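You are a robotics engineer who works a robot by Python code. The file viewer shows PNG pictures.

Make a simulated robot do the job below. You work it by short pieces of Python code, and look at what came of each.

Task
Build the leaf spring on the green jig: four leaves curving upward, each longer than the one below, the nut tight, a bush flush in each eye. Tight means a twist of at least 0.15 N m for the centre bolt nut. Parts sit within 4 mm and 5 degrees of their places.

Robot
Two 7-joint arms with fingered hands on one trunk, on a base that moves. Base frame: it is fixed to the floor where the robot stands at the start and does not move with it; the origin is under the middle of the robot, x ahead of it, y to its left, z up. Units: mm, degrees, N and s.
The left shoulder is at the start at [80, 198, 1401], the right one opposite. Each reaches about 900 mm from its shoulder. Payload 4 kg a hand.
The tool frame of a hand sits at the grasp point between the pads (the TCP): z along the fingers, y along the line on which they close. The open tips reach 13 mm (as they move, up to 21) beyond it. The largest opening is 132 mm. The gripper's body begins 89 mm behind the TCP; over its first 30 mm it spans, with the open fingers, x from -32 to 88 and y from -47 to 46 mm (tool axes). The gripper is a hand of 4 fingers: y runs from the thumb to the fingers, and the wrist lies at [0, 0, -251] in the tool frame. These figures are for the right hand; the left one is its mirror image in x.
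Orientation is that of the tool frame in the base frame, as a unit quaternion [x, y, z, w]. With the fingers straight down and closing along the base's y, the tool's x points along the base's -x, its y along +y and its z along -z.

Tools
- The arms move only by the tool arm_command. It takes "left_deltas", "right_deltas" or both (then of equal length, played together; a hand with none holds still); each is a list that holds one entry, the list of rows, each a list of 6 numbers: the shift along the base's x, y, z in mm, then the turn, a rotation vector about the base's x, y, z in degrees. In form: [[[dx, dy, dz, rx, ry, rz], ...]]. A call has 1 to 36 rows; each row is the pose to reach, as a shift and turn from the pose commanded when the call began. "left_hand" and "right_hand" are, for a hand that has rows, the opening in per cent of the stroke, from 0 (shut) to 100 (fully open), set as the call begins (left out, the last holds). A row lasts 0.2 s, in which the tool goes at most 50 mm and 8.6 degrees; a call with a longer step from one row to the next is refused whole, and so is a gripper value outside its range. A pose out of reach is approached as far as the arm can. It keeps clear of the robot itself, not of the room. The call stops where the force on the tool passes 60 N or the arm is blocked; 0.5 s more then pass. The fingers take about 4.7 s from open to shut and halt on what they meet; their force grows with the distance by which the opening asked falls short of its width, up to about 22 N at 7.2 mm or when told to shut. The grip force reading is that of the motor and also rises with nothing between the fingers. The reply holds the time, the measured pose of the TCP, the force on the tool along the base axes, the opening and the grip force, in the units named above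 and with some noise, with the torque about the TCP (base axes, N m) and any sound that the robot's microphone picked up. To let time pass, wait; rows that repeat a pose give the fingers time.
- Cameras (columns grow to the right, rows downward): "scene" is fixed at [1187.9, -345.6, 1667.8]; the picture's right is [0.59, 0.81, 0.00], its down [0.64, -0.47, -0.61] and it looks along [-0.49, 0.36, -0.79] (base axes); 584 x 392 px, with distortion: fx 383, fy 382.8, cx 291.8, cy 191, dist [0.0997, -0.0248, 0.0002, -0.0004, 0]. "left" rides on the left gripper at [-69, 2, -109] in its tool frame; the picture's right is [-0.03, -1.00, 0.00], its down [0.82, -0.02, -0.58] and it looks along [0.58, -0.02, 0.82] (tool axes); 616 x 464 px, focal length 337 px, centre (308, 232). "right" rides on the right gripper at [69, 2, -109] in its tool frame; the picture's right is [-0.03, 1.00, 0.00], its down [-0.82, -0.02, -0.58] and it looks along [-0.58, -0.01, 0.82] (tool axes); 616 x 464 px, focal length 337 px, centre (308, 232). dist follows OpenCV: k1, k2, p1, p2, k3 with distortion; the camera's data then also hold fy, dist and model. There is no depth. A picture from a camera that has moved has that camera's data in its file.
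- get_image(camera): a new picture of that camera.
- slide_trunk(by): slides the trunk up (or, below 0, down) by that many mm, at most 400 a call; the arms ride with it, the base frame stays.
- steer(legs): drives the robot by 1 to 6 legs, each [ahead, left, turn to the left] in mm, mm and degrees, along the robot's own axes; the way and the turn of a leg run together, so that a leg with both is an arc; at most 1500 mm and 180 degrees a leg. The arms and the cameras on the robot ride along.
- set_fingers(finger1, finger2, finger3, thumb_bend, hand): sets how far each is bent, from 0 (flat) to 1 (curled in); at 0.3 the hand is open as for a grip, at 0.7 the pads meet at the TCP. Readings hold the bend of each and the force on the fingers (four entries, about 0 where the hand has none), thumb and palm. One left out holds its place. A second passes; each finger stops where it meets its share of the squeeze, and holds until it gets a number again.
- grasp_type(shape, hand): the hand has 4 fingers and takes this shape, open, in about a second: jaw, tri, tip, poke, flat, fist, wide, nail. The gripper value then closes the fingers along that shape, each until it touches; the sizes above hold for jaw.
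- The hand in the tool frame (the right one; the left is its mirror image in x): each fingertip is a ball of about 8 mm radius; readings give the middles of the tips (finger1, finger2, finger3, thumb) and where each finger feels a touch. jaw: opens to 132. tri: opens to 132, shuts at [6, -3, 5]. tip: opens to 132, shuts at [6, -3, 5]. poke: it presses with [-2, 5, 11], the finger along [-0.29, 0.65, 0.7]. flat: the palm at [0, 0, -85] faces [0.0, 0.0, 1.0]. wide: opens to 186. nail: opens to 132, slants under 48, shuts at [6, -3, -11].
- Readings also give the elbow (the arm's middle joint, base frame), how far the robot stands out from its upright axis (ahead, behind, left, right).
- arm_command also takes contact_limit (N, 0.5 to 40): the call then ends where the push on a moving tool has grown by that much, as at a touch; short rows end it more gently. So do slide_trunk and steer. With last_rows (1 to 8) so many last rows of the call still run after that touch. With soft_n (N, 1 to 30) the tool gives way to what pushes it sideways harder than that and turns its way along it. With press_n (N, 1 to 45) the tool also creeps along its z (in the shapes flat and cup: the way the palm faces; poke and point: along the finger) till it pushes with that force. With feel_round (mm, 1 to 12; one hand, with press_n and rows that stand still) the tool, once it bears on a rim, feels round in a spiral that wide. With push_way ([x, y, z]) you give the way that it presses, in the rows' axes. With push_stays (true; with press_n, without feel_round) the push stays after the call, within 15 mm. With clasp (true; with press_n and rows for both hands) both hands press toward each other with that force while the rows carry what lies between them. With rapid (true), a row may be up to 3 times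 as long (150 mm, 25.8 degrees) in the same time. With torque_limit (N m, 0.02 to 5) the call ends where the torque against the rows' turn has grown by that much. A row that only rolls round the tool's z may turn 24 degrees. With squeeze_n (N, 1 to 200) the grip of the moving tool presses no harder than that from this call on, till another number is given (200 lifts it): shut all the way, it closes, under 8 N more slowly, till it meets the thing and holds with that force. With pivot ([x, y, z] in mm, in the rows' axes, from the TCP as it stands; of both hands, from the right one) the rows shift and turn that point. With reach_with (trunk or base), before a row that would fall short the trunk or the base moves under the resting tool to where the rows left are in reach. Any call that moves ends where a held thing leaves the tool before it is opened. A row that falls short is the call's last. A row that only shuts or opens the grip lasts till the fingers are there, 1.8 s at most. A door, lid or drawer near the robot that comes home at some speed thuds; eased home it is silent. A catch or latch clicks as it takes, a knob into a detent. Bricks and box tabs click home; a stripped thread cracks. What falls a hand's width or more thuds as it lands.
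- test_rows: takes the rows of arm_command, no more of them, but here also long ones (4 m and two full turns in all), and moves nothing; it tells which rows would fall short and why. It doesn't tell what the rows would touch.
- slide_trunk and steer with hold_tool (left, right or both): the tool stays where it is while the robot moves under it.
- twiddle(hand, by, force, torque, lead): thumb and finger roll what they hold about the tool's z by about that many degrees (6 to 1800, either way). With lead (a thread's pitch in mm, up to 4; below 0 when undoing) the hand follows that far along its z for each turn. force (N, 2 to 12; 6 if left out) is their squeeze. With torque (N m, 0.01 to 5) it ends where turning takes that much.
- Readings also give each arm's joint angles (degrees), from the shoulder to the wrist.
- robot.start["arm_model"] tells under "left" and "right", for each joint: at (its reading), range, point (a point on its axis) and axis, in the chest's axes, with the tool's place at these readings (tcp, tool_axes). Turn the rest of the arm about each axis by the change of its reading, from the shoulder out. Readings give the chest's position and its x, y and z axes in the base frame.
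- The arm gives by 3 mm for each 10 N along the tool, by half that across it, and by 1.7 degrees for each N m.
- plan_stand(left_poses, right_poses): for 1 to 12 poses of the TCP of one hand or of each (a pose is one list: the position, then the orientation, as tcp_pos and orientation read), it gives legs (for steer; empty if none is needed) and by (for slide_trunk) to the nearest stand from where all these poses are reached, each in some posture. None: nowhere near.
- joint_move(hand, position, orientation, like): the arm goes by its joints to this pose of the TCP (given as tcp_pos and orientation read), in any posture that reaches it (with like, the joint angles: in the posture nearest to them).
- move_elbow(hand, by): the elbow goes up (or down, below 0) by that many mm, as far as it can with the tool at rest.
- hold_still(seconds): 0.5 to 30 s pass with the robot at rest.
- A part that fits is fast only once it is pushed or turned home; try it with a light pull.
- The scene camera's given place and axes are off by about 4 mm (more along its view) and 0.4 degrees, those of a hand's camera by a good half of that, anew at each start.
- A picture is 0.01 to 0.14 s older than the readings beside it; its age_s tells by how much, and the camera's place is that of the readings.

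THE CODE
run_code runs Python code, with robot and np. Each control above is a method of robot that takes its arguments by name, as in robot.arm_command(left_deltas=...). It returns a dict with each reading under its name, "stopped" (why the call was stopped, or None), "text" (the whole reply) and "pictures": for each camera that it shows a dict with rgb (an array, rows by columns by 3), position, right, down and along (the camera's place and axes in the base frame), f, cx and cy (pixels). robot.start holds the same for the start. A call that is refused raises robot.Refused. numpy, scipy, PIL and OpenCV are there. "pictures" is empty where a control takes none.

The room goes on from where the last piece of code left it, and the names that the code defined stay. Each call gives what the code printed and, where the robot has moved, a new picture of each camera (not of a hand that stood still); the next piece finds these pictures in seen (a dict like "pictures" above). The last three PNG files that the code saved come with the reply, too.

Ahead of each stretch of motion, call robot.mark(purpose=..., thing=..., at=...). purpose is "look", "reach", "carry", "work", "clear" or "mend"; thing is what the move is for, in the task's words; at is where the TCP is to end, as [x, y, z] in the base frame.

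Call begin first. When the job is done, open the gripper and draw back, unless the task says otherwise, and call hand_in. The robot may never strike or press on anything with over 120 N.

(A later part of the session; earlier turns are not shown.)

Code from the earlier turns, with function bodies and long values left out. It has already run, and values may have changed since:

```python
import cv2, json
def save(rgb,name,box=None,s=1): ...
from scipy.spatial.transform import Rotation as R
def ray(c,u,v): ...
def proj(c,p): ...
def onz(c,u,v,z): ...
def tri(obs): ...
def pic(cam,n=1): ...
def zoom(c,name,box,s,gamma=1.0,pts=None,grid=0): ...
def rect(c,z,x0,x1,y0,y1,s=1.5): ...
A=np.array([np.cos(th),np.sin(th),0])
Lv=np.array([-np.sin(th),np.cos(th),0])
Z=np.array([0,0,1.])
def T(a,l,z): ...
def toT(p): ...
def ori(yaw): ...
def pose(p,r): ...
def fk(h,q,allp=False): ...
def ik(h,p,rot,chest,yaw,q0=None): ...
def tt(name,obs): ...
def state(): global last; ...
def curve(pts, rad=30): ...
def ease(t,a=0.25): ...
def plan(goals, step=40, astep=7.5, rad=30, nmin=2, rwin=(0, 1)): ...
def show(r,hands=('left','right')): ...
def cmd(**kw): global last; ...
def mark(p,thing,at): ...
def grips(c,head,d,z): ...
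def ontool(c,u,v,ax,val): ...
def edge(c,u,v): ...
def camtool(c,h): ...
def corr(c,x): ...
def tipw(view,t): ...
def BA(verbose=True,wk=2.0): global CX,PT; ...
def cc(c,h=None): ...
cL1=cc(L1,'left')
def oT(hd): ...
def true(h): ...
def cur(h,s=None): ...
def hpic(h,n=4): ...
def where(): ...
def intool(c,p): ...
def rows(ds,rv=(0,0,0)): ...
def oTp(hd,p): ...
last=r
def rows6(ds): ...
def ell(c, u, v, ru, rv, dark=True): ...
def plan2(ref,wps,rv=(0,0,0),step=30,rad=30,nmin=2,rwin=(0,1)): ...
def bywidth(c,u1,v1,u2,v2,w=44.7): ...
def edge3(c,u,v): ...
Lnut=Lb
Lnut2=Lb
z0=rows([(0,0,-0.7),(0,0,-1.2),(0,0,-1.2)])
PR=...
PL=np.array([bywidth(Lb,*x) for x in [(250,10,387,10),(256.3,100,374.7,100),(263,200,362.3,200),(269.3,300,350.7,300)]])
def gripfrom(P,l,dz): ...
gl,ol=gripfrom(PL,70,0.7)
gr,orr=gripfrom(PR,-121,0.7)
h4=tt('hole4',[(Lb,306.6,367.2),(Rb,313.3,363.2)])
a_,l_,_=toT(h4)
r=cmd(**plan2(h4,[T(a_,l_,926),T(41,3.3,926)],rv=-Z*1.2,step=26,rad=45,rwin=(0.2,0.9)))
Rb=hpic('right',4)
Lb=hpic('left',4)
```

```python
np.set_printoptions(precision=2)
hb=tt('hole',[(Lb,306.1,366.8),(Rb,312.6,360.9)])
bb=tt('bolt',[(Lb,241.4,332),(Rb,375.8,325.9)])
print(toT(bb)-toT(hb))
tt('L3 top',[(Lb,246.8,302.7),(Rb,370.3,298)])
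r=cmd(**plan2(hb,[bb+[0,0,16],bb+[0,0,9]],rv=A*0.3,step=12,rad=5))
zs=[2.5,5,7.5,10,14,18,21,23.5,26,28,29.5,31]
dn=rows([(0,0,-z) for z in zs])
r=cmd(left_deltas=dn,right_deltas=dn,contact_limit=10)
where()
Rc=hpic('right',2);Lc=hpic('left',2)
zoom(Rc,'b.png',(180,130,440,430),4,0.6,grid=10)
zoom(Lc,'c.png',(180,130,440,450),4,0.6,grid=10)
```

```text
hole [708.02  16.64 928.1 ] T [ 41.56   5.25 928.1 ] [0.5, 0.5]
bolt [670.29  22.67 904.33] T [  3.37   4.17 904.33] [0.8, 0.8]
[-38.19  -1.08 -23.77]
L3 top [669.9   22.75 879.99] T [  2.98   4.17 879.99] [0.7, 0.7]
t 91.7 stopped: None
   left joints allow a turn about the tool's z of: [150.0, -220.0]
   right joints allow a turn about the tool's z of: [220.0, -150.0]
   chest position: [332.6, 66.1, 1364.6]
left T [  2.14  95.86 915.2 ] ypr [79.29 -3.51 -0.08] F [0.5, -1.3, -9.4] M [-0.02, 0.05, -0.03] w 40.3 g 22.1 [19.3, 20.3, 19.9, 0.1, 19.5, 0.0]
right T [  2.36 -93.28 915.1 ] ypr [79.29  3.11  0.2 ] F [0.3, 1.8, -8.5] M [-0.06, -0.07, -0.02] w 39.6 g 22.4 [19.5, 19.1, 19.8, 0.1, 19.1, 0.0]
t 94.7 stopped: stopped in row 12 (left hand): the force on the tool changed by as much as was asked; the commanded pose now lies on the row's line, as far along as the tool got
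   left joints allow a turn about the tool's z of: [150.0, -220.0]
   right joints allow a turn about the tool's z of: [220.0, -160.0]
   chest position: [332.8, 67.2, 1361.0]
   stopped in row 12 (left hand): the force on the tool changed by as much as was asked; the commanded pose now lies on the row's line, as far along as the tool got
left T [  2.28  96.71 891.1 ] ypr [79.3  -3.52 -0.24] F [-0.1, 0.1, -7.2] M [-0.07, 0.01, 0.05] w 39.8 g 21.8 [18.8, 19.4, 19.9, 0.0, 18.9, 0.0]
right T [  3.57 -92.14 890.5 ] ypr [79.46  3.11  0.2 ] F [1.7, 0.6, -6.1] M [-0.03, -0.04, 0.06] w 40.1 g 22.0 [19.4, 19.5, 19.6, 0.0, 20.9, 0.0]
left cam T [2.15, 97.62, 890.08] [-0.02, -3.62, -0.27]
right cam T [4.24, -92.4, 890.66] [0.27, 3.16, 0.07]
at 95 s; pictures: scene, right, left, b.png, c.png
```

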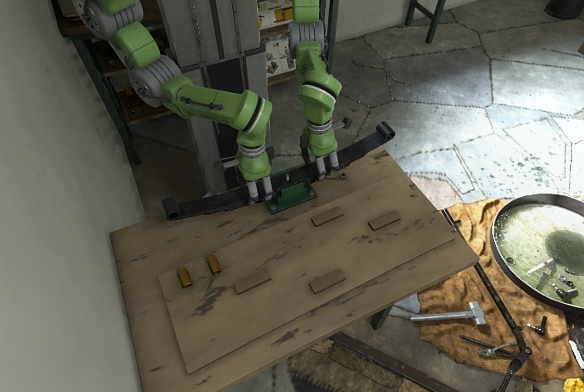

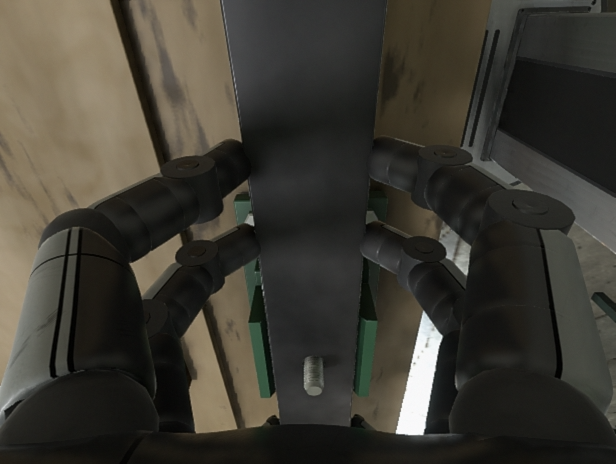

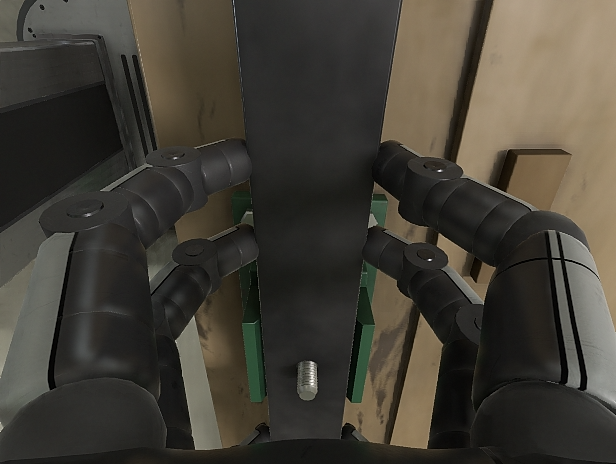

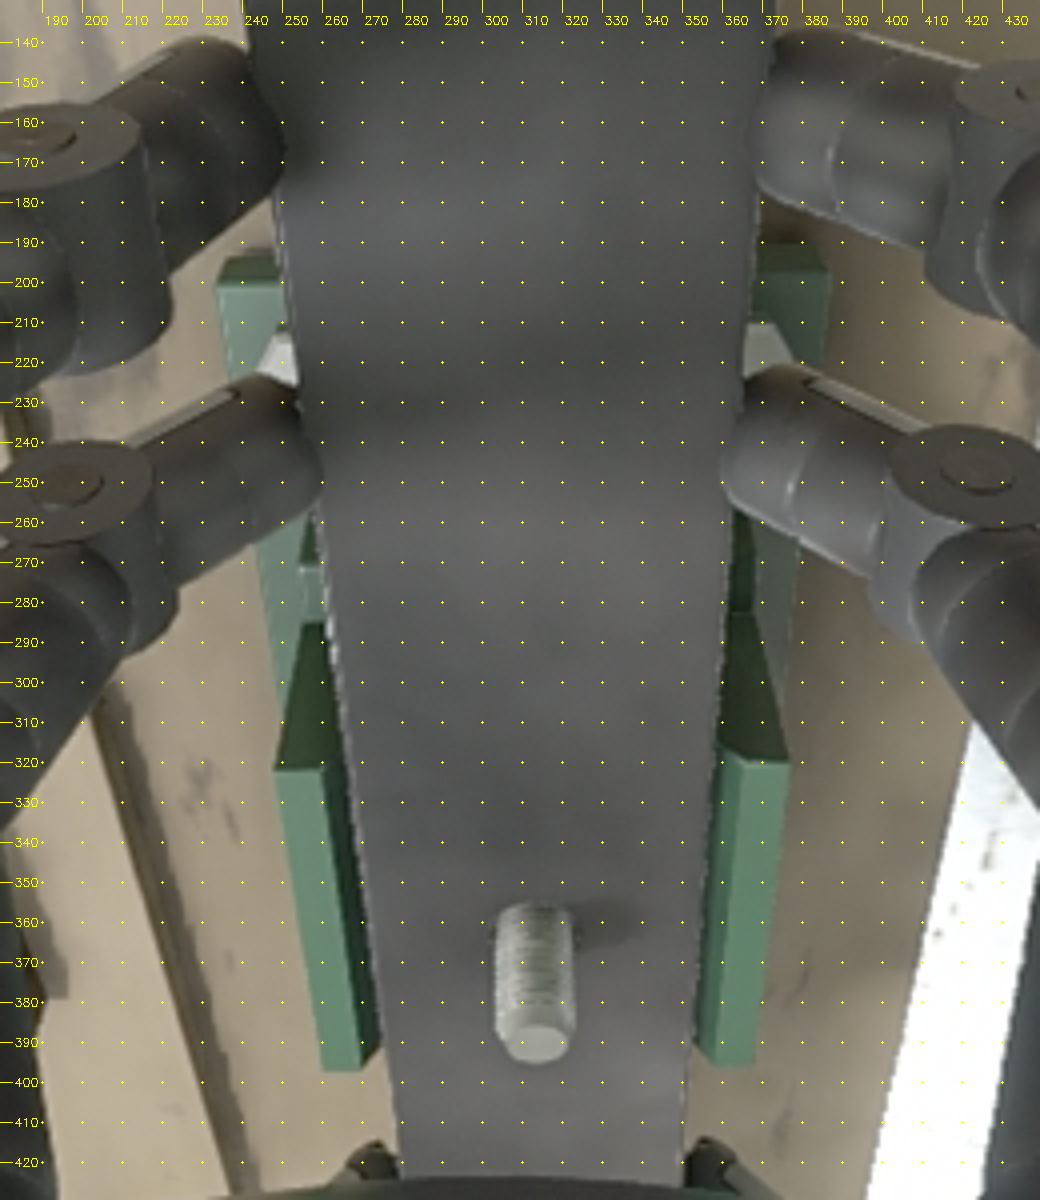

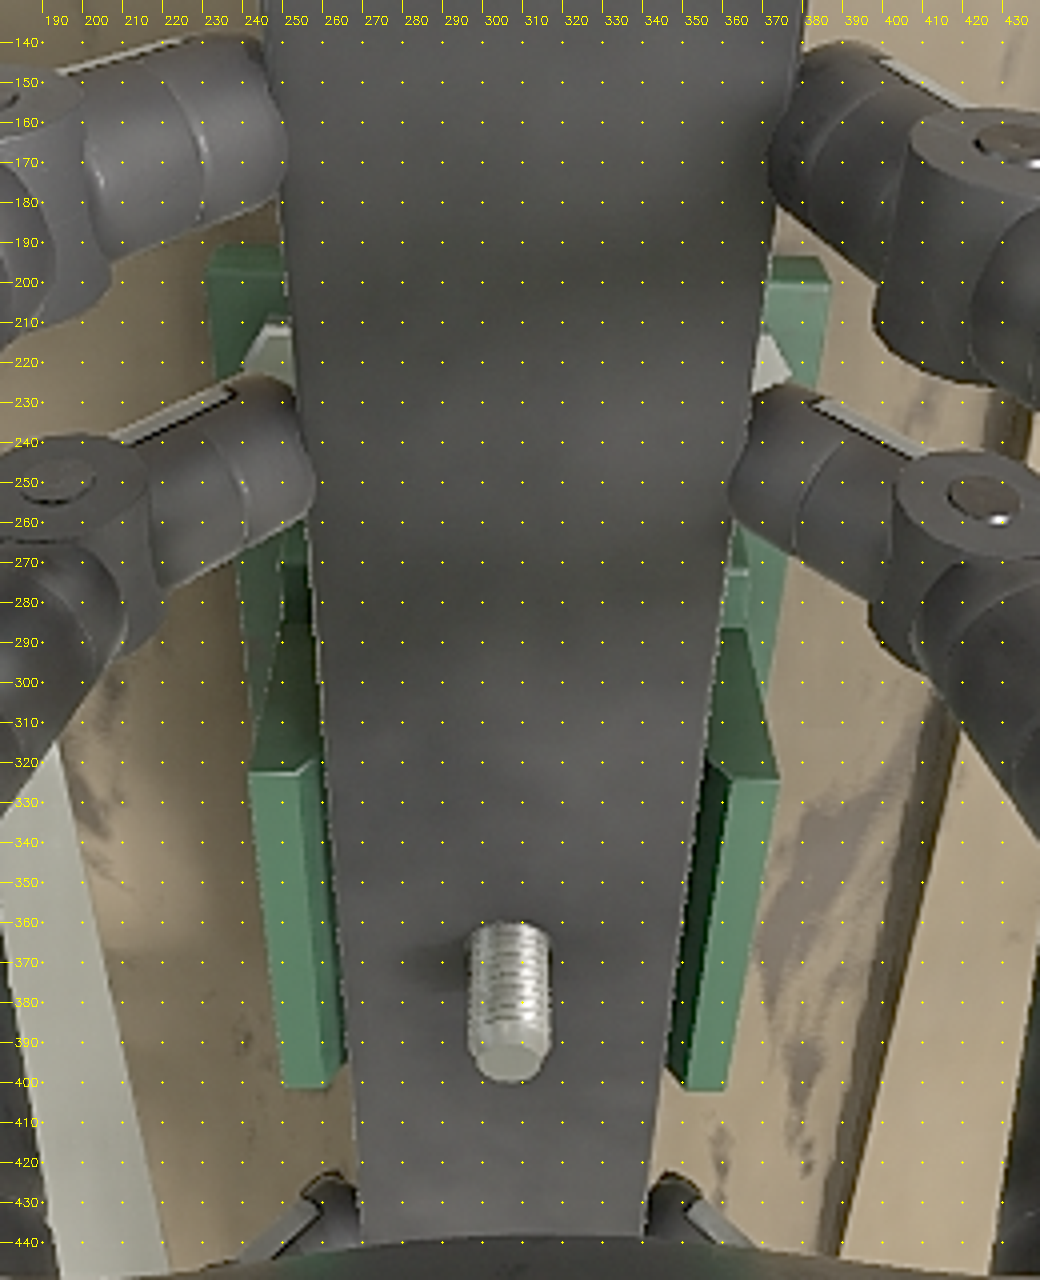

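```python
np.set_printoptions(precision=1)
vs=[(58,84.7),(85.3,91.5),(100,117),(89,135.3),(63.3,129.3),(47.3,104.5)]
v1=[(284.5,79),(287,67.3),(298,63),(307.5,72),(305,84.2),(294,88.5)]
NV=np.array([tri([(Lnut,*a),(cL1,*b)])[0] for a,b in zip(vs,v1)]);print(np.array([toT(p) for p in NV]))
zt=NV[:,2].mean()
NV=np.array([toT(onz(Lnut,u,v,zt)) for u,v in vs]);nc=NV.mean(0);print('centre',nc,np.linalg.norm((NV-nc),axis=1),np.degrees(np.arctan2(*(NV-nc)[:,[1,0]].T)))
for z in (818,820,822): print(z,toT(onz(Lnut,100,87.7,z)),NV[1],toT(onz(Lnut,113.3,111.3,z)),NV[2])
ch=np.array(last['chest position'])
def oN(yaw,phi): return R.from_euler('z',yaw,degrees=True)*R.from_rotvec(Lv*phi,degrees=True)*oT(90)
for zc in (1361,1400,1420):
  for phi in (0,30,40,45,50):
    ro=oN(-10,phi);q,e=ik('left',T(15,172,830),ro,np.r_[ch[:2],zc],-10.4,last['left_joint angles']);print(zc,phi,q,round(e,1),toT(T(15,172,830)+ro.apply([0,0,-251])),toT(T(15,172,830)+ro.apply([-69,0,-109])))
zoom(Lnut2,'a.png',(0,85,90,170),10,0.7,grid=10)
```

```text
[[ 12.3 183.1 831.8]
 [ 21.9 180.7 830.3]
 [ 25.9 170.7 831.2]
 [ 18.5 162.1 830.5]
 [  8.  164.2 830.8]
 [  3.9 174.4 829.9]]
centre [ 14.9 172.9 830.7] [11.  10.9 10.8 11.  10.9 10.9] [ 108.6   49.   -11.   -71.2 -130.9  168.8]
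818 [ 21.5 180.9 818. ] [ 22.  181.1 830.7] [ 25.  170.7 818. ] [ 25.5 170.8 830.7]
820 [ 22.6 181.2 820. ] [ 22.  181.1 830.7] [ 26.1 171.1 820. ] [ 25.5 170.8 830.7]
822 [ 23.8 181.5 822. ] [ 22.  181.1 830.7] [ 27.2 171.6 822. ] [ 25.5 170.8 830.7]
1361 0 [ -2.6 -30.   35.6  96.5 134.3 128.   36.6] 0.0 [  15.  172. 1081.] [-53. 184. 939.]
1361 30 [ -5.  -14.   54.1  48.  102.7 164.    9.7] 0.0 [ 138.6  150.2 1047.4] [  9.8 172.9 958.9]
1361 40 [ -5.5  -4.   56.4  25.7 102.2 164.   10.3] 0.0 [ 173.9  144.  1022.3] [ 31.9 169.  957.9]
1361 45 [ -5.6   3.3  52.9  17.  102.  164.   10.6] 0.0 [ 189.8  141.2 1007.5] [ 42.9 167.1 955.9]
1361 50 [ -5.8  11.8  46.   10.3 101.8 164.   10.9] 0.0 [204.4 138.6 991.3] [ 53.6 165.2 952.9]
1400 0 [ -2.6 -28.8  33.   91.3 140.6 117.4  42.9] 0.0 [  15.  172. 1081.] [-53. 184. 939.]
1400 30 [ -5.   -3.9  30.6  60.4 106.6 159.9  13.6] 0.0 [ 138.6  150.2 1047.4] [  9.8 172.9 958.9]
1400 40 [ -5.5   4.8  31.9  41.4 102.2 164.   10.3] 0.0 [ 173.9  144.  1022.3] [ 31.9 169.  957.9]
1400 45 [ -5.6  11.6  28.3  33.2 102.  164.   10.6] 0.0 [ 189.8  141.2 1007.5] [ 42.9 167.1 955.9]
1400 50 [ -5.8  21.   19.   28.1 101.8 164.   10.9] 0.0 [204.4 138.6 991.3] [ 53.6 165.2 952.9]
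1420 0 [ -2.6 -27.9  31.6  88.3 143.3 112.4  45.6] 0.0 [  15.  172. 1081.] [-53. 184. 939.]
1420 30 [ -5.   -1.   25.3  59.8 114.2 151.4  21.3] 0.0 [ 138.6  150.2 1047.4] [  9.8 172.9 958.9]
1420 40 [ -5.5  10.7  19.3  46.7 107.5 158.4  15.7] 0.0 [ 173.9  144.  1022.3] [ 31.9 169.  957.9]
1420 45 [ -5.6  18.5  13.4  39.8 107.1 158.5  15.8] 0.0 [ 189.8  141.2 1007.5] [ 42.9 167.1 955.9]
1420 50 [ -5.8  29.4   3.8  31.7 111.6 153.3  20.9] 0.0 [204.4 138.6 991.3] [ 53.6 165.2 952.9]
at 95 s; pictures: a.png
```

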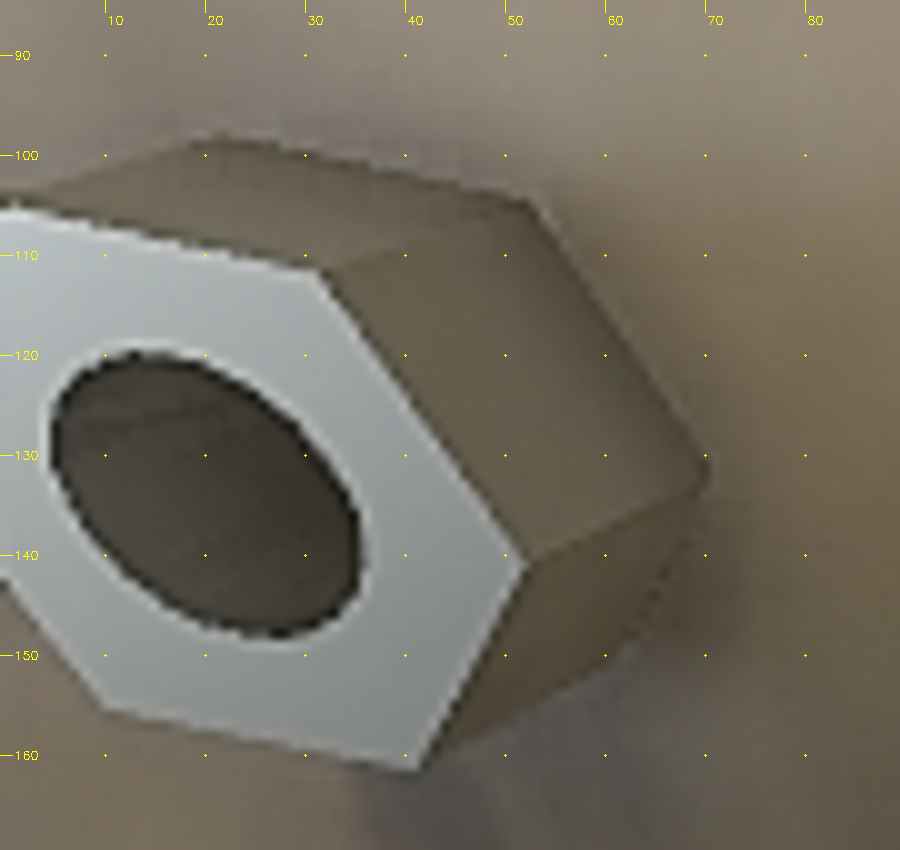

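```python
mark('clear','longest leaf',T(3,97,930))
z0=rows([(0,0,-0.7),(0,0,-1.5),(0,0,-1.5)])
r=cmd(left_deltas=z0,right_deltas=z0,left_hand=41,right_hand=41)
mark('reach','nut',T(15,173,830))
r=robot.grasp_type(shape='tip',hand='left');last=r;print(r['text'])
Rb=hpic('right',3);Lb=hpic('left',3)
zoom(Rb,'b.png',(220,280,420,420),6,0.6,grid=10)
zoom(Lb,'c.png',(210,280,410,420),6,0.6,grid=10)
```

```text
t 97.0 stopped: None
   left joints allow a turn about the tool's z of: [150.0, -220.0]
   right joints allow a turn about the tool's z of: [220.0, -160.0]
   chest position: [331.4, 65.4, 1361.0]
left T [  1.9  96.7 888.6] ypr [79.3 -3.5 -0.4] F [0.8, -0.3, -0.5] M [0.01, -0.01, 0.0] w 54.4 g 0.2 [0.0, 0.0, 0.0, 0.1, 0.1, 0.0]
right T [  3.6 -93.6 888.5] ypr [79.4  3.   0.3] F [0.0, -0.3, 0.0] M [-0.03, 0.0, 0.0] w 54.1 g 0.1 [0.1, 0.0, 0.0, 0.0, 0.1, 0.0]
time: 97.9
left_tcp_pos: [685.9, 114.0, 888.6]
left_orientation: [-0.638, 0.77, 0.017, 0.026]
left_ft_force: [-0.2, 0.3, 0.8]
left_wrist_torque: [0.0, 0.01, 0.01]
left_width: 123.1
left_finger_force: 0.1
left_shape: tip
left_bend: [0.31, 0.31, 0.3, 0.33]
left_finger forces: [0.0, 0.1, 0.0, 0.0, 0.1, 0.1]
left_fingertips: [[-18.1, 72.8, 5.1], [17.8, 72.9, 6.1], [18.2, -73.0, 6.3], [-17.7, -72.4, 4.6]]
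left_joint angles: [-21.6, -37.7, 53.6, 92.8, 121.4, 141.2, -34.7]
left_elbow: [427.8, 260.7, 1079.4]
right_tcp_pos: [652.3, -73.3, 888.4]
right_orientation: [-0.638, 0.769, -0.015, -0.022]
right_ft_force: [0.1, 0.2, 0.6]
right_wrist_torque: [-0.01, -0.03, 0.01]
right_width: 54.1
right_finger_force: 0.1
right_shape: jaw
right_bend: [0.54, 0.54, 0.54, 0.54]
right_finger forces: [0.0, 0.0, 0.0, 0.0, 0.0, 0.0]
right_fingertips: [[18.1, 34.9, 5.0], [-17.5, 35.2, 4.8], [-17.7, -35.6, 4.9], [19.9, -34.8, 5.8]]
right_joint angles: [-26.7, -36.1, 56.1, 88.0, 122.5, 141.0, -28.7]
right_elbow: [367.1, -140.5, 1080.6]
trunk travel left (down, up): [-771.0, 69.0]
robot x, y, heading: [328.2, 65.1, -10.4]
stands out: [424.0, 275.0, 308.0, 318.0]
chest position: [331.4, 65.5, 1361.0]
chest axes: [[0.9833, -0.1819, -0.0009], [0.1819, 0.9833, -0.0001], [0.0009, -0.0001, 1.0]]
at 98 s; pictures: scene, right, left, b.png, c.png
```

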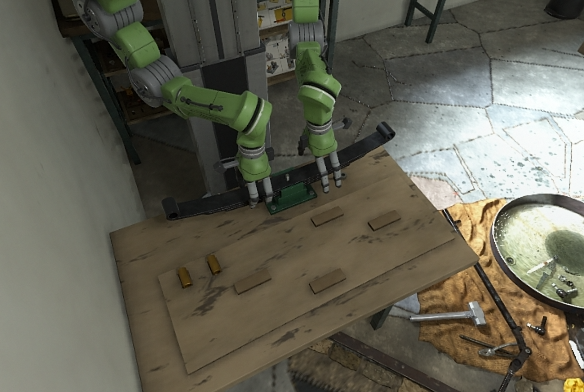

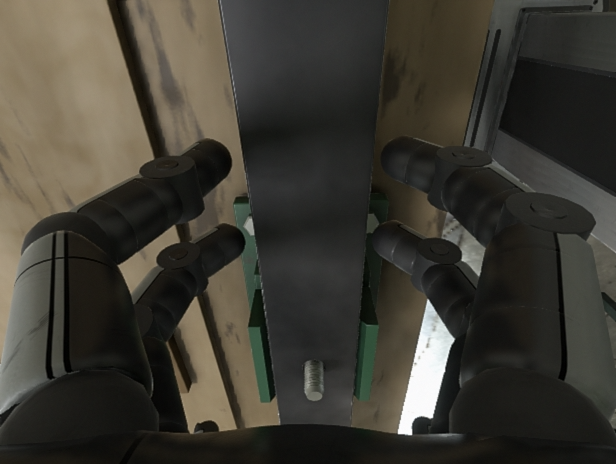

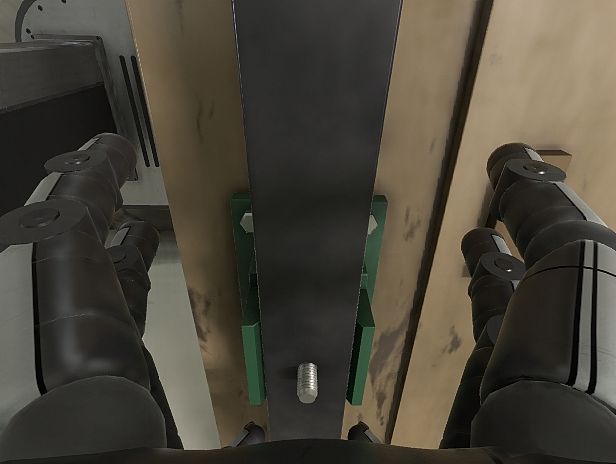

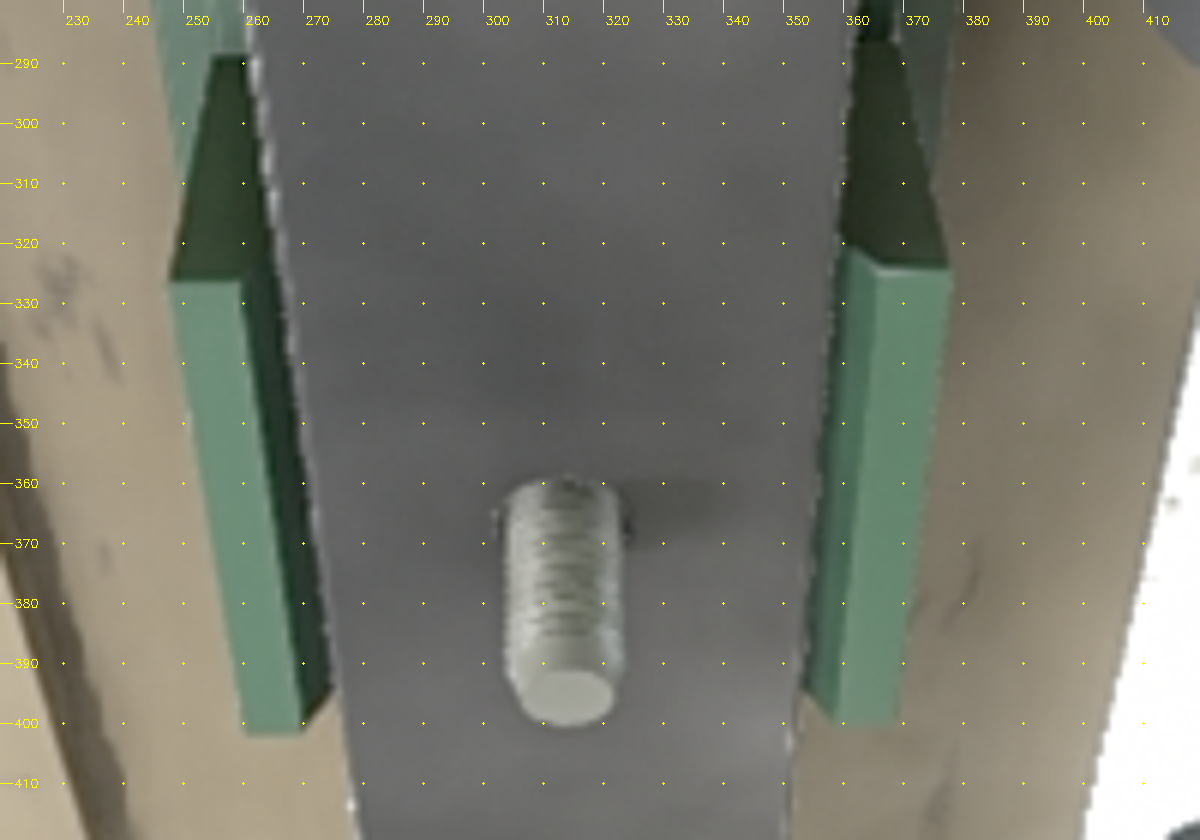

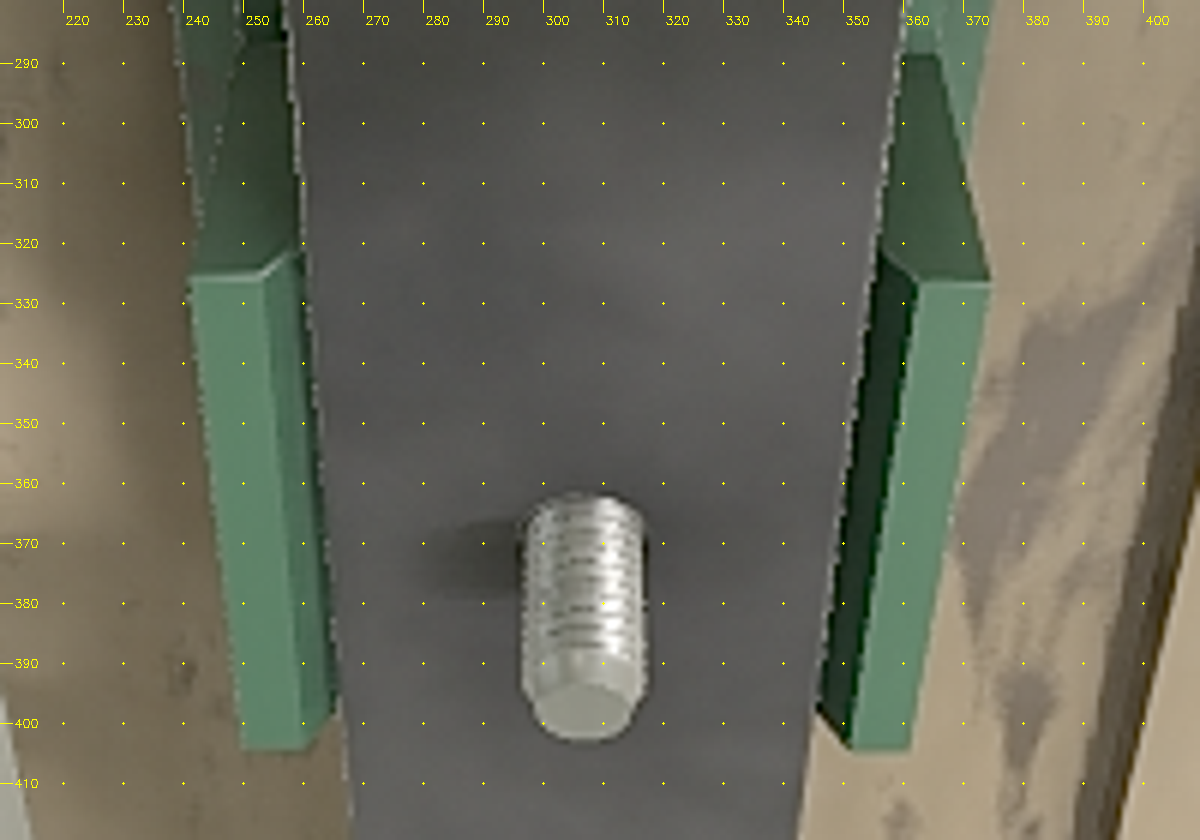

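```python
tt('L4 top',[(Lb,306.5,369),(Rb,313.6,365.5)]);tt('bolt',[(Lb,306.7,397.9),(Rb,314.3,395.5)])
kw=plan({'left':([T(3,99,945),T(95,150,935),T(88,158.7,880)],oN(-11,38)),'right':([T(3,-96,930),T(3,-150,948)],oTp(0,-3))},step=30,rad=25,rwin=(0.15,1))
print(len(kw['left_deltas'][0]))
t=robot.test_rows(**kw)['text'];print(t)
if 'every row' in t:
    r=cmd(**kw,left_hand=23);print(r['left_fingertips'],r['left_bend'],r['left_joint angles'])
where()
Lb=hpic('left',3);Sb=cc(pic('scene',4),'scene')
zoom(Lb,'a.png',(0,0,616,464),2.2,0.5,grid=20,pts=proj(Lb,[T(*p) for p in NV]))
zoom(Sb,'b.png',(280,90,450,250),7,0.6,grid=10)
```

```text
L4 top [669.5  21.1 888. ] T [  2.9   2.5 888. ] [0.2, 0.2]
bolt [669.6  21.9 904.7] T [  2.8   3.3 904.7] [0.2, 0.2]
18
every row is in reach
left fingertips at the last pose, as now bent (base frame): [[738.0, 97.0, 886.0], [764.0, 86.0, 864.0], [818.0, 223.0, 863.0], [792.0, 234.0, 886.0]]
right fingertips at the last pose, as now bent (base frame): [[604.0, -140.0, 943.0], [611.0, -105.0, 942.0], [679.0, -118.0, 942.0], [672.0, -154.0, 944.0]]
t 102.0 stopped: None
   left joints allow a turn about the tool's z of: [190.0, -160.0]
   right joints allow a turn about the tool's z of: [230.0, -140.0]
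   chest position: [332.7, 66.9, 1364.6]
left T [ 86.3 156.9 878. ] ypr [158.2 -37.8  -0.1] F [0.6, 0.4, 0.2] M [0.0, 0.04, 0.0] w 29.9 g 0.1 [0.0, 0.1, 0.1, 0.0, 0.0, 0.0]
right T [   3.2 -149.9  948.2] ypr [79.3  3.  -0.2] F [0.0, 0.0, 0.6] M [0.01, 0.0, -0.04] w 54.1 g 0.1 [0.0, 0.0, 0.1, 0.0, 0.0, 0.1]
[[-18.7, 22.4, 5.3], [18.2, 23.4, 4.9], [18.0, -22.8, 5.0], [-18.8, -23.6, 5.2]] [0.61, 0.61, 0.61, 0.61] [-6.4, 12.2, 52.8, 15.8, 101.2, 165.0, 9.2]
left cam T [86.19, 158.27, 879.28] [78.82, -37.76, -0.07]
right cam T [3.2, -150.55, 947.77] [0.27, 3.16, -0.29]
at 102 s; pictures: scene, right, left, a.png, b.png
```

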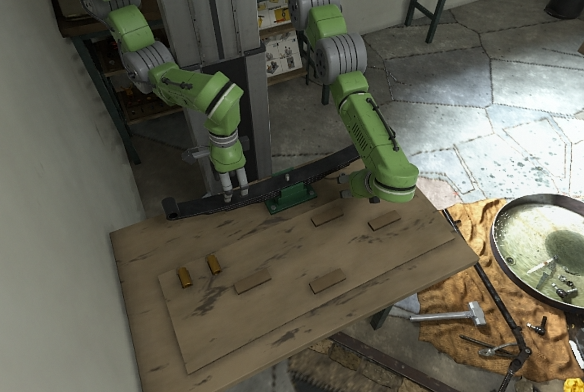

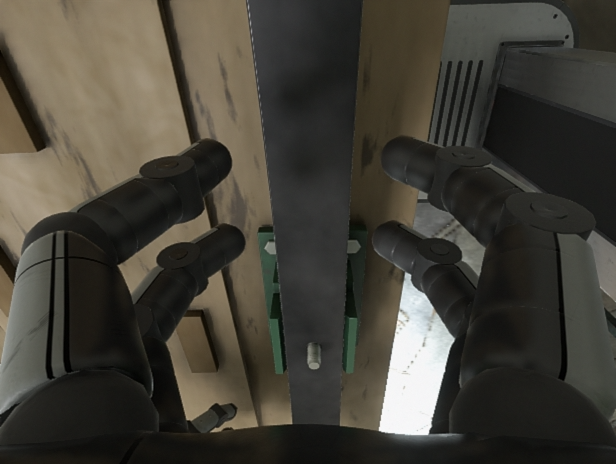

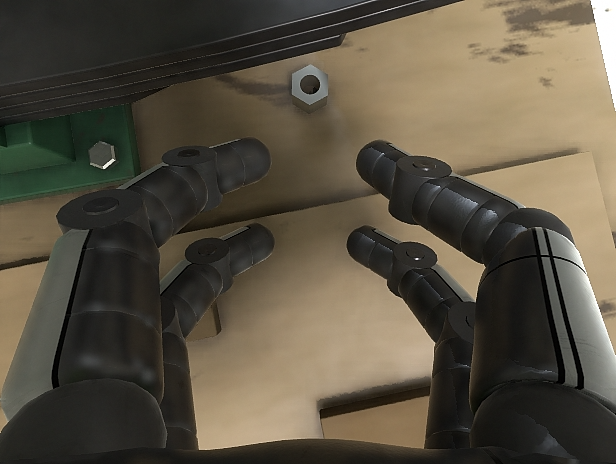

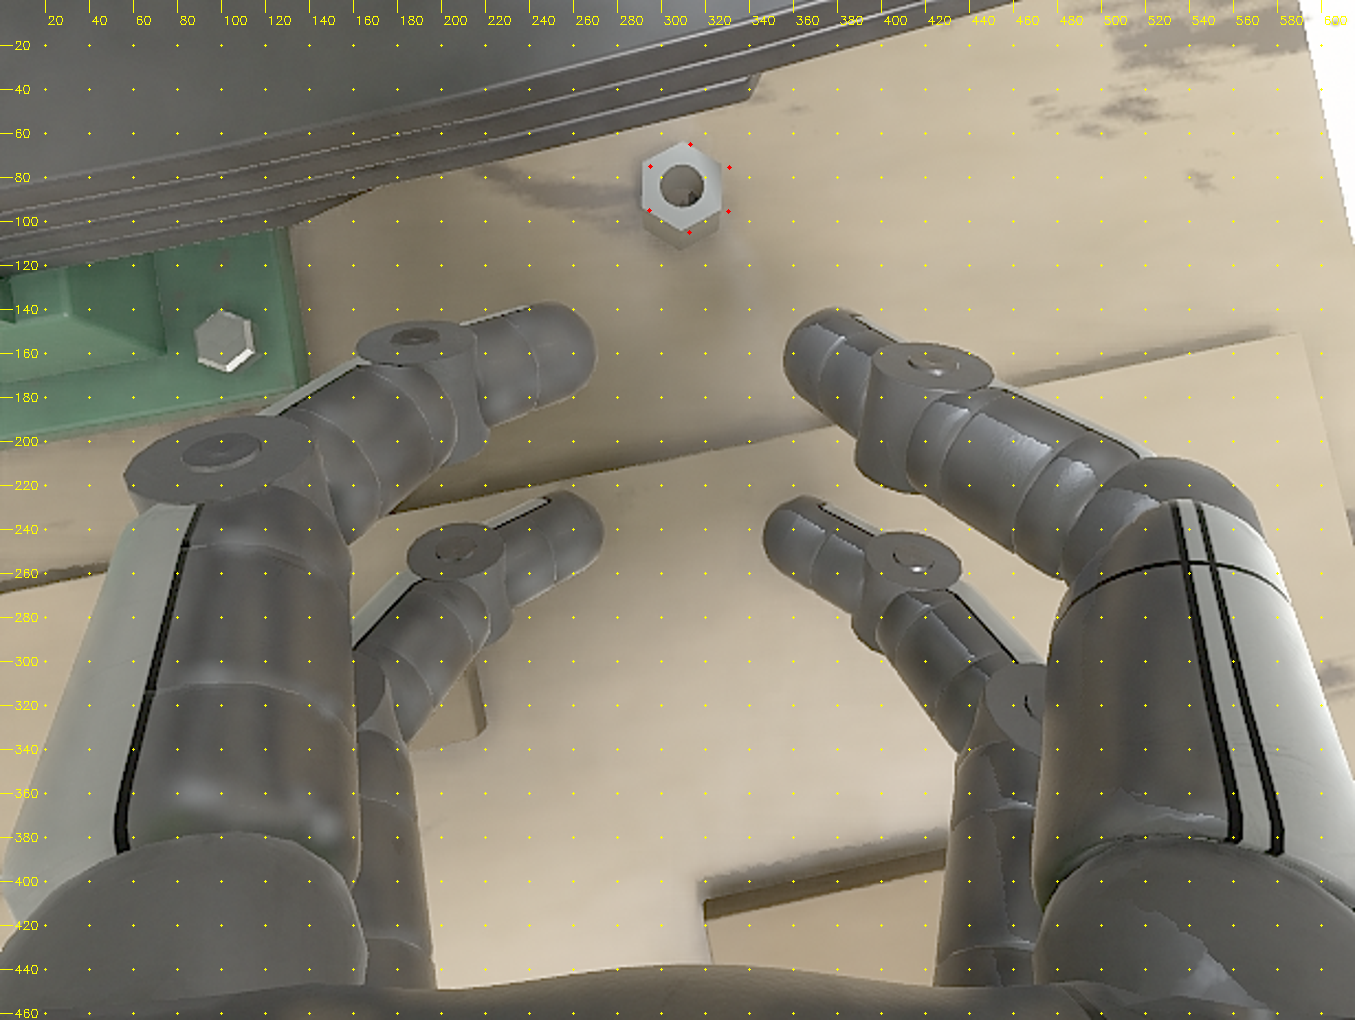

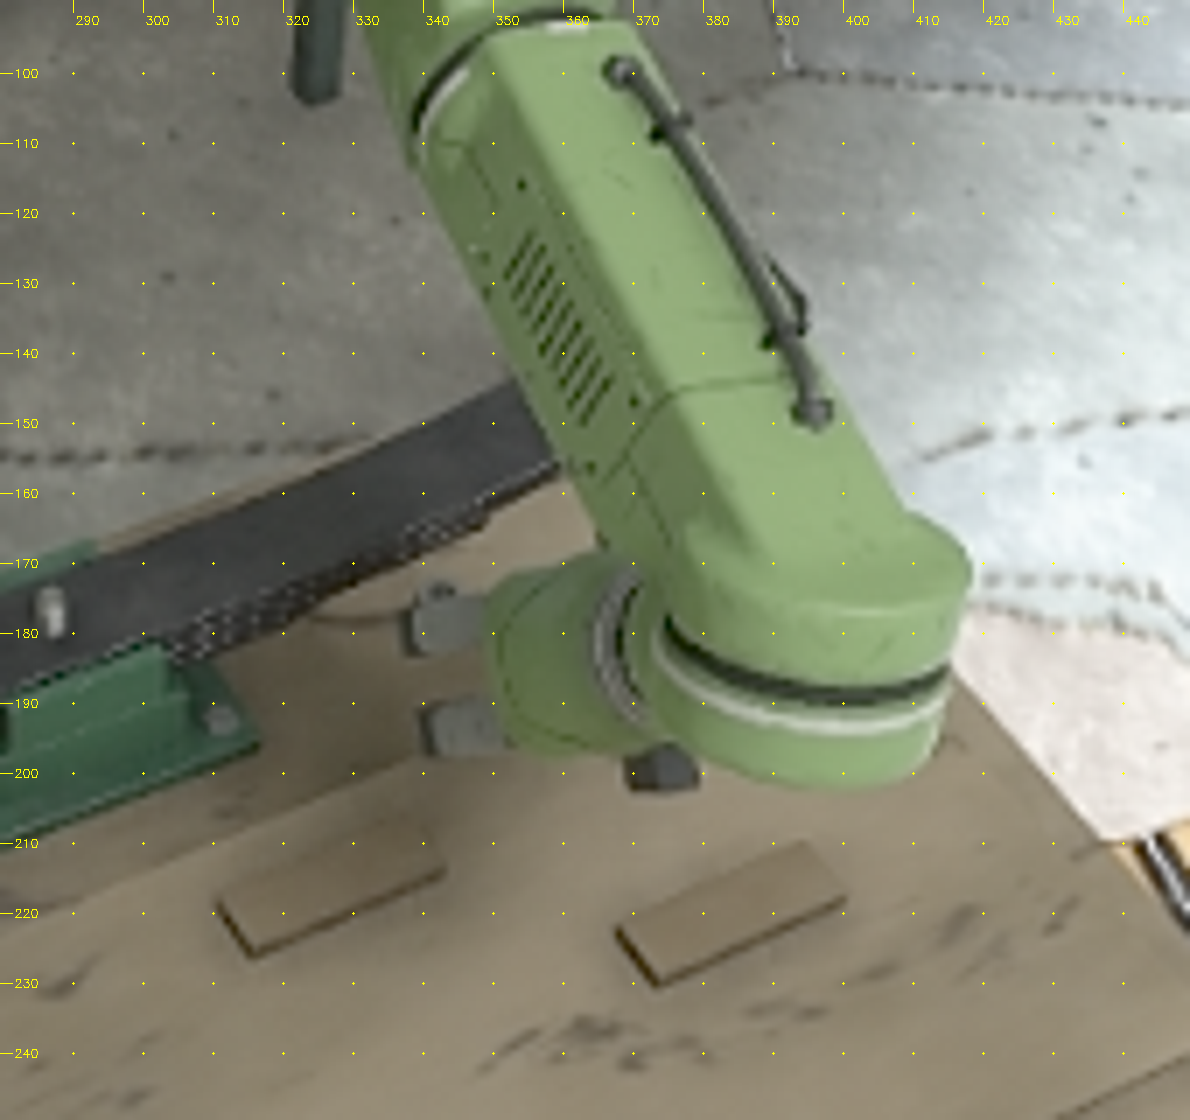

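```python
r=robot.set_fingers(finger2=0,finger3=0,hand='left');last=r;show(r,['left']);print(r['left_fingertips'],r['left_bend'])
```

```text
t 103.3 stopped: None
   chest position: [332.8, 66.9, 1364.6]
left T [ 86.4 157.1 878. ] ypr [158.1 -37.7  -0.1] F [0.7, -0.9, 0.1] M [0.0, 0.01, 0.0] w 31.1 g 0.1 [0.0, 0.1, 0.1, 0.0, 0.2, 0.1]
[[-18.7, 22.4, 5.3], [18.0, 68.0, 4.3], [18.0, -68.2, 4.1], [-18.8, -23.6, 5.2]] [0.61, 0.34, 0.34, 0.61]
at 103 s; pictures: scene
```

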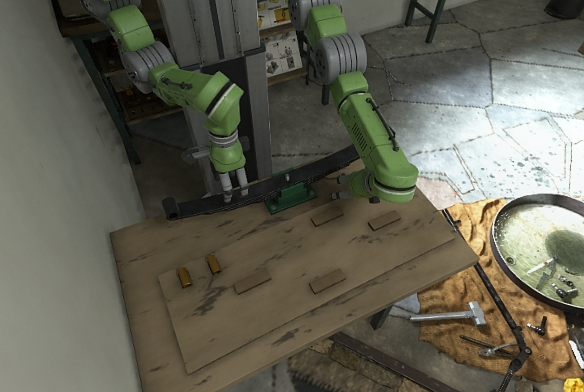

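```python
Lb2=hpic('left',2);Sb=cc(pic('scene',4),'scene')
zoom(Lb2,'a.png',(0,0,616,464),2,0.5,grid=20)
zoom(Sb,'b.png',(280,90,450,250),6,0.6,grid=10)
t=robot.test_rows(left_deltas=rows([(0,0,0)]));print(t['text'])
import re
def tipsnow(h):
    t=robot.test_rows(**{h+'_deltas':rows([(0,0,0)])})['text']
    P=np.array(json.loads(re.search(r'\(base frame\): (\[\[.*\]\])',t).group(1)));p,ro=true(h)
    return ro.inv().apply(P-p),np.array([toT(x) for x in P])
print(*tipsnow('left'))
```

```text
every row is in reach
left fingertips at the last pose, as now bent (base frame): [[756.0, 144.0, 886.0], [767.0, 91.0, 865.0], [817.0, 218.0, 865.0], [773.0, 187.0, 886.0]]
[[-17.7  23.    5.4]
 [ 18.9  68.    3.6]
 [ 18.1 -68.4   4.4]
 [-17.9 -23.2   5.6]] [[ 65.1 139.3 886. ]
 [ 85.7  89.3 865. ]
 [111.3 223.3 865. ]
 [ 73.8 184.7 886. ]]
at 103 s; pictures: scene, a.png, b.png
```

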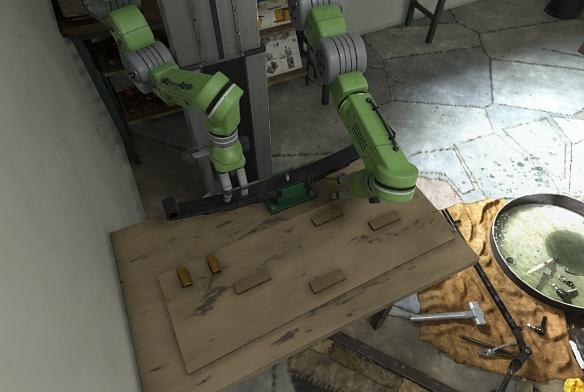

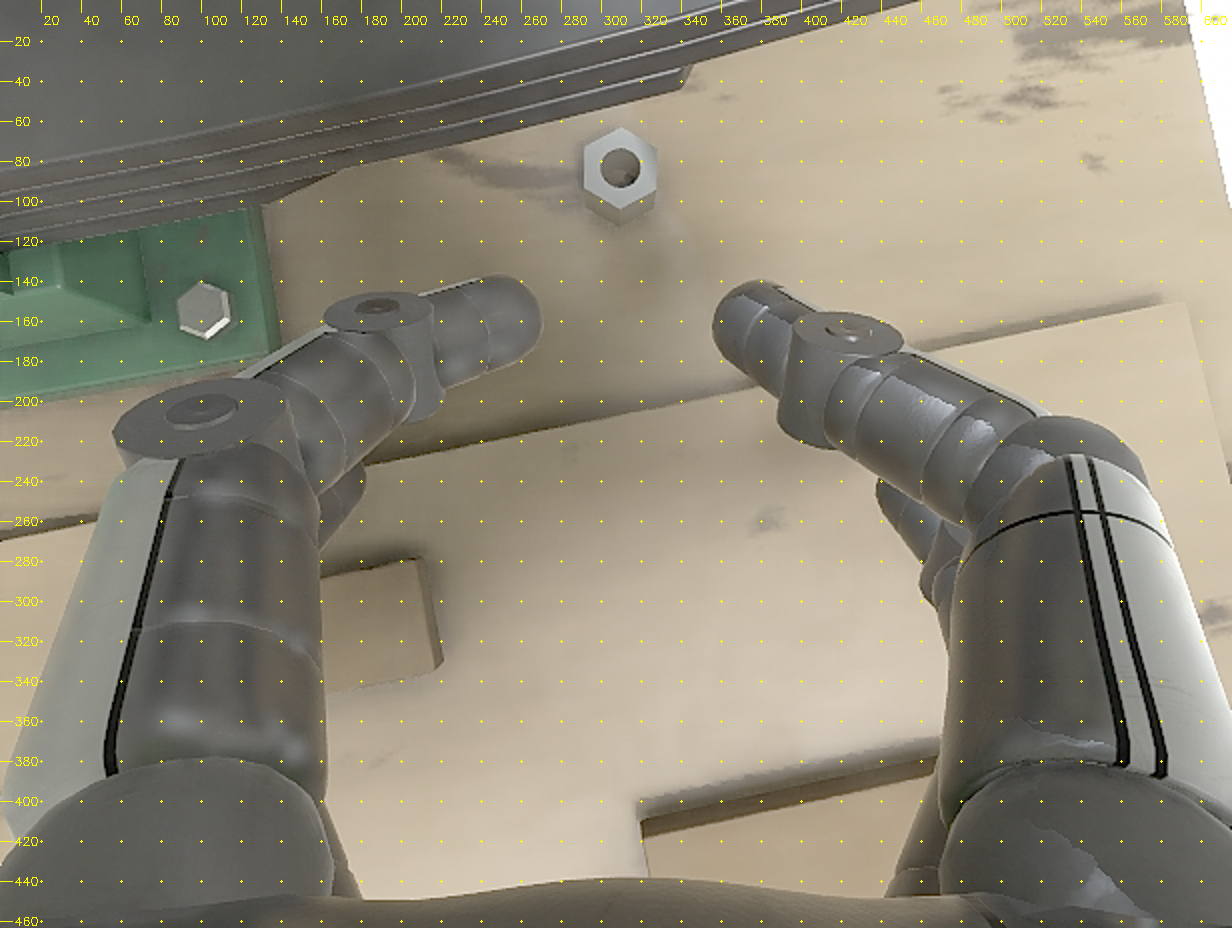

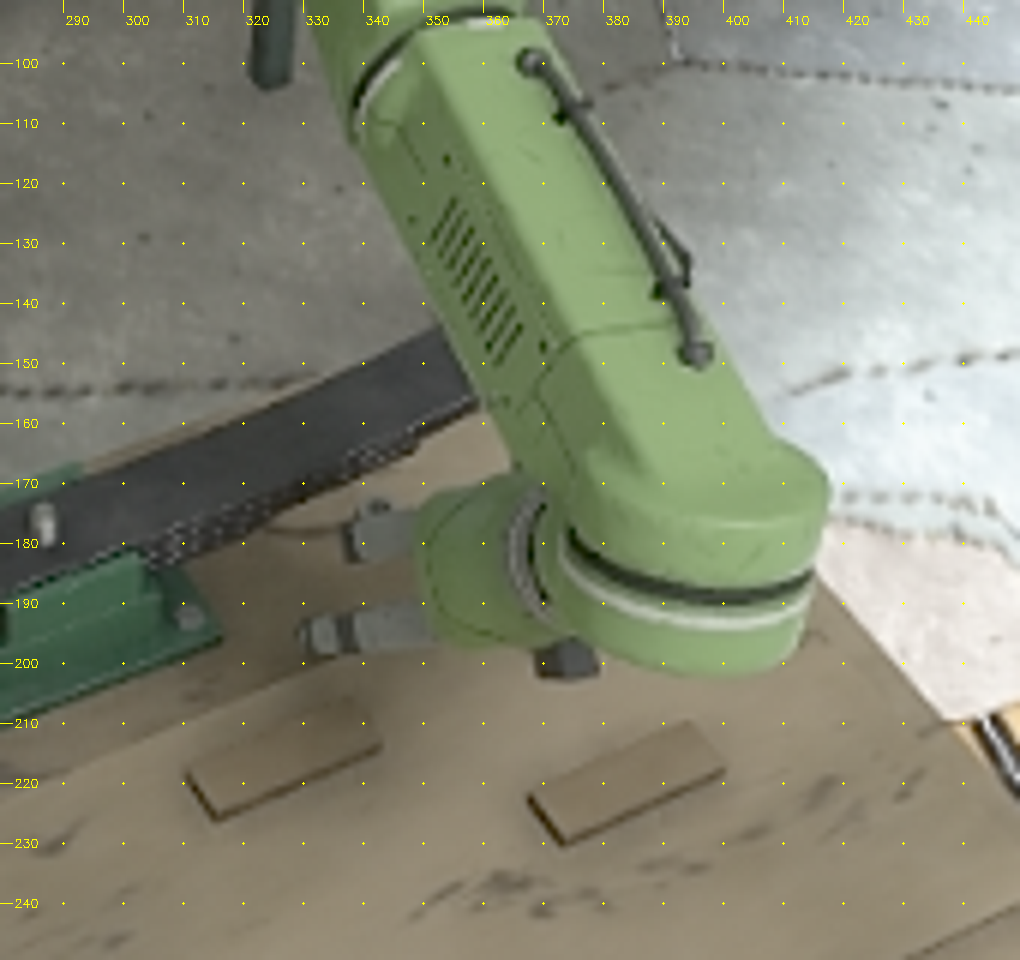

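```python
def ona(c,u,v,a):
    o,d=ray(c,u,v);return o+d*(a-toT(o)[0])/(d@A)
for u,v in [(338,44.5),(250,65),(170,85),(130,102),(400,7),(20,124)]: print(toT(ona(Lb2,u,v,25.3)))
print('nut',toT(onz(Lb2,309.5,83.8,830.7)))
r=robot.grasp_type(shape='wide',hand='left');last=r;print(r['left_fingertips'],r['left_bend'])
r=robot.set_fingers(finger1=0.61,thumb_bend=0.61,hand='left');last=r;show(r,['left']);print(r['left_fingertips'],r['left_bend'])
```

```text
[ 25.3 179.4 881.3]
[ 25.3 145.  877.6]
[ 25.3 111.9 873.1]
[ 25.3  91.8 865.3]
[ 25.3 198.9 896.9]
[ 25.3  43.4 862.6]
nut [ 13.9 171.5 830.7]
[[-18.0, 100.9, -12.1], [17.8, 102.6, -12.3], [19.0, -100.7, -11.6], [-17.2, -96.5, -10.4]] [0.04, 0.02, 0.04, 0.28]
t 105.5 stopped: None
   chest position: [332.8, 66.9, 1364.6]
left T [ 86.4 157.1 878. ] ypr [158.1 -37.7  -0.1] F [-0.7, 0.0, -0.4] M [-0.01, 0.02, -0.02] w 95.6 g 0.1 [0.0, 0.1, 0.1, 0.0, 0.0, 0.0]
[[-18.3, 56.3, 7.6], [18.5, 101.2, -11.8], [19.0, -100.7, -11.6], [-17.6, -52.9, 12.2]] [0.4, 0.03, 0.03, 0.2]
at 106 s; pictures: scene, left
```

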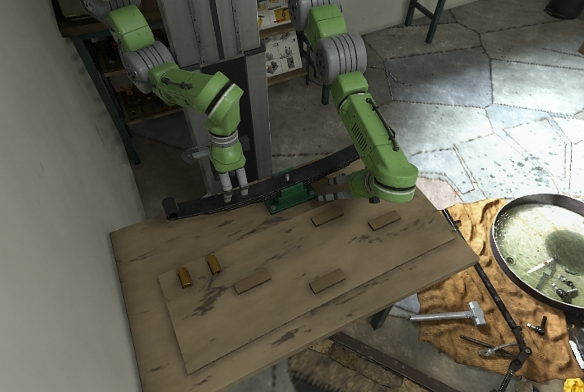

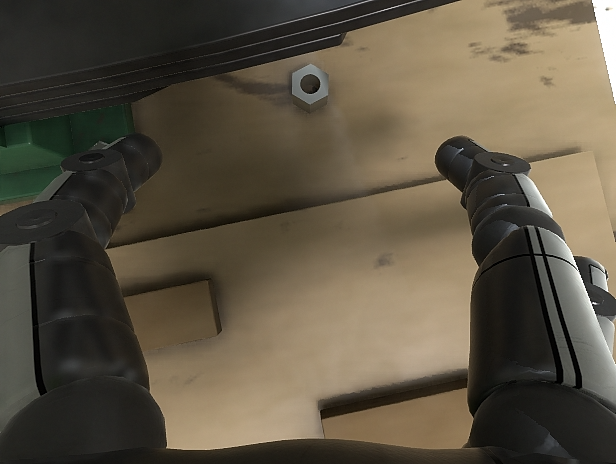

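```python
print(*tipsnow('left'))
r=robot.set_fingers(finger1=0.61,thumb_bend=0.61,hand='left');last=r;show(r,['left']);print(r['left_fingertips'],r['left_bend'])
```

```text
[[ -17.5   57.     7.8]
 [  18.1  101.1  -12.2]
 [  17.5 -101.3  -11.6]
 [ -18.3  -52.7   12.3]] [[ 57.1 106.2 884. ]
 [ 88.1  55.1 878. ]
 [126.9 253.8 878. ]
 [ 75.3 214.5 881. ]]
t 106.8 stopped: None
   chest position: [332.8, 66.9, 1364.6]
left T [ 86.4 157.1 878. ] ypr [158.1 -37.7  -0.1] F [0.4, 0.2, -0.1] M [0.0, -0.01, 0.0] w 46.2 g 0.1 [0.0, 0.1, 0.0, 0.1, 0.0, 0.0]
[[-18.3, 22.9, 4.8], [18.5, 101.2, -11.8], [19.0, -100.7, -11.6], [-17.5, -37.6, 11.2]] [0.61, 0.03, 0.03, 0.35]
at 107 s; pictures: scene, left
```

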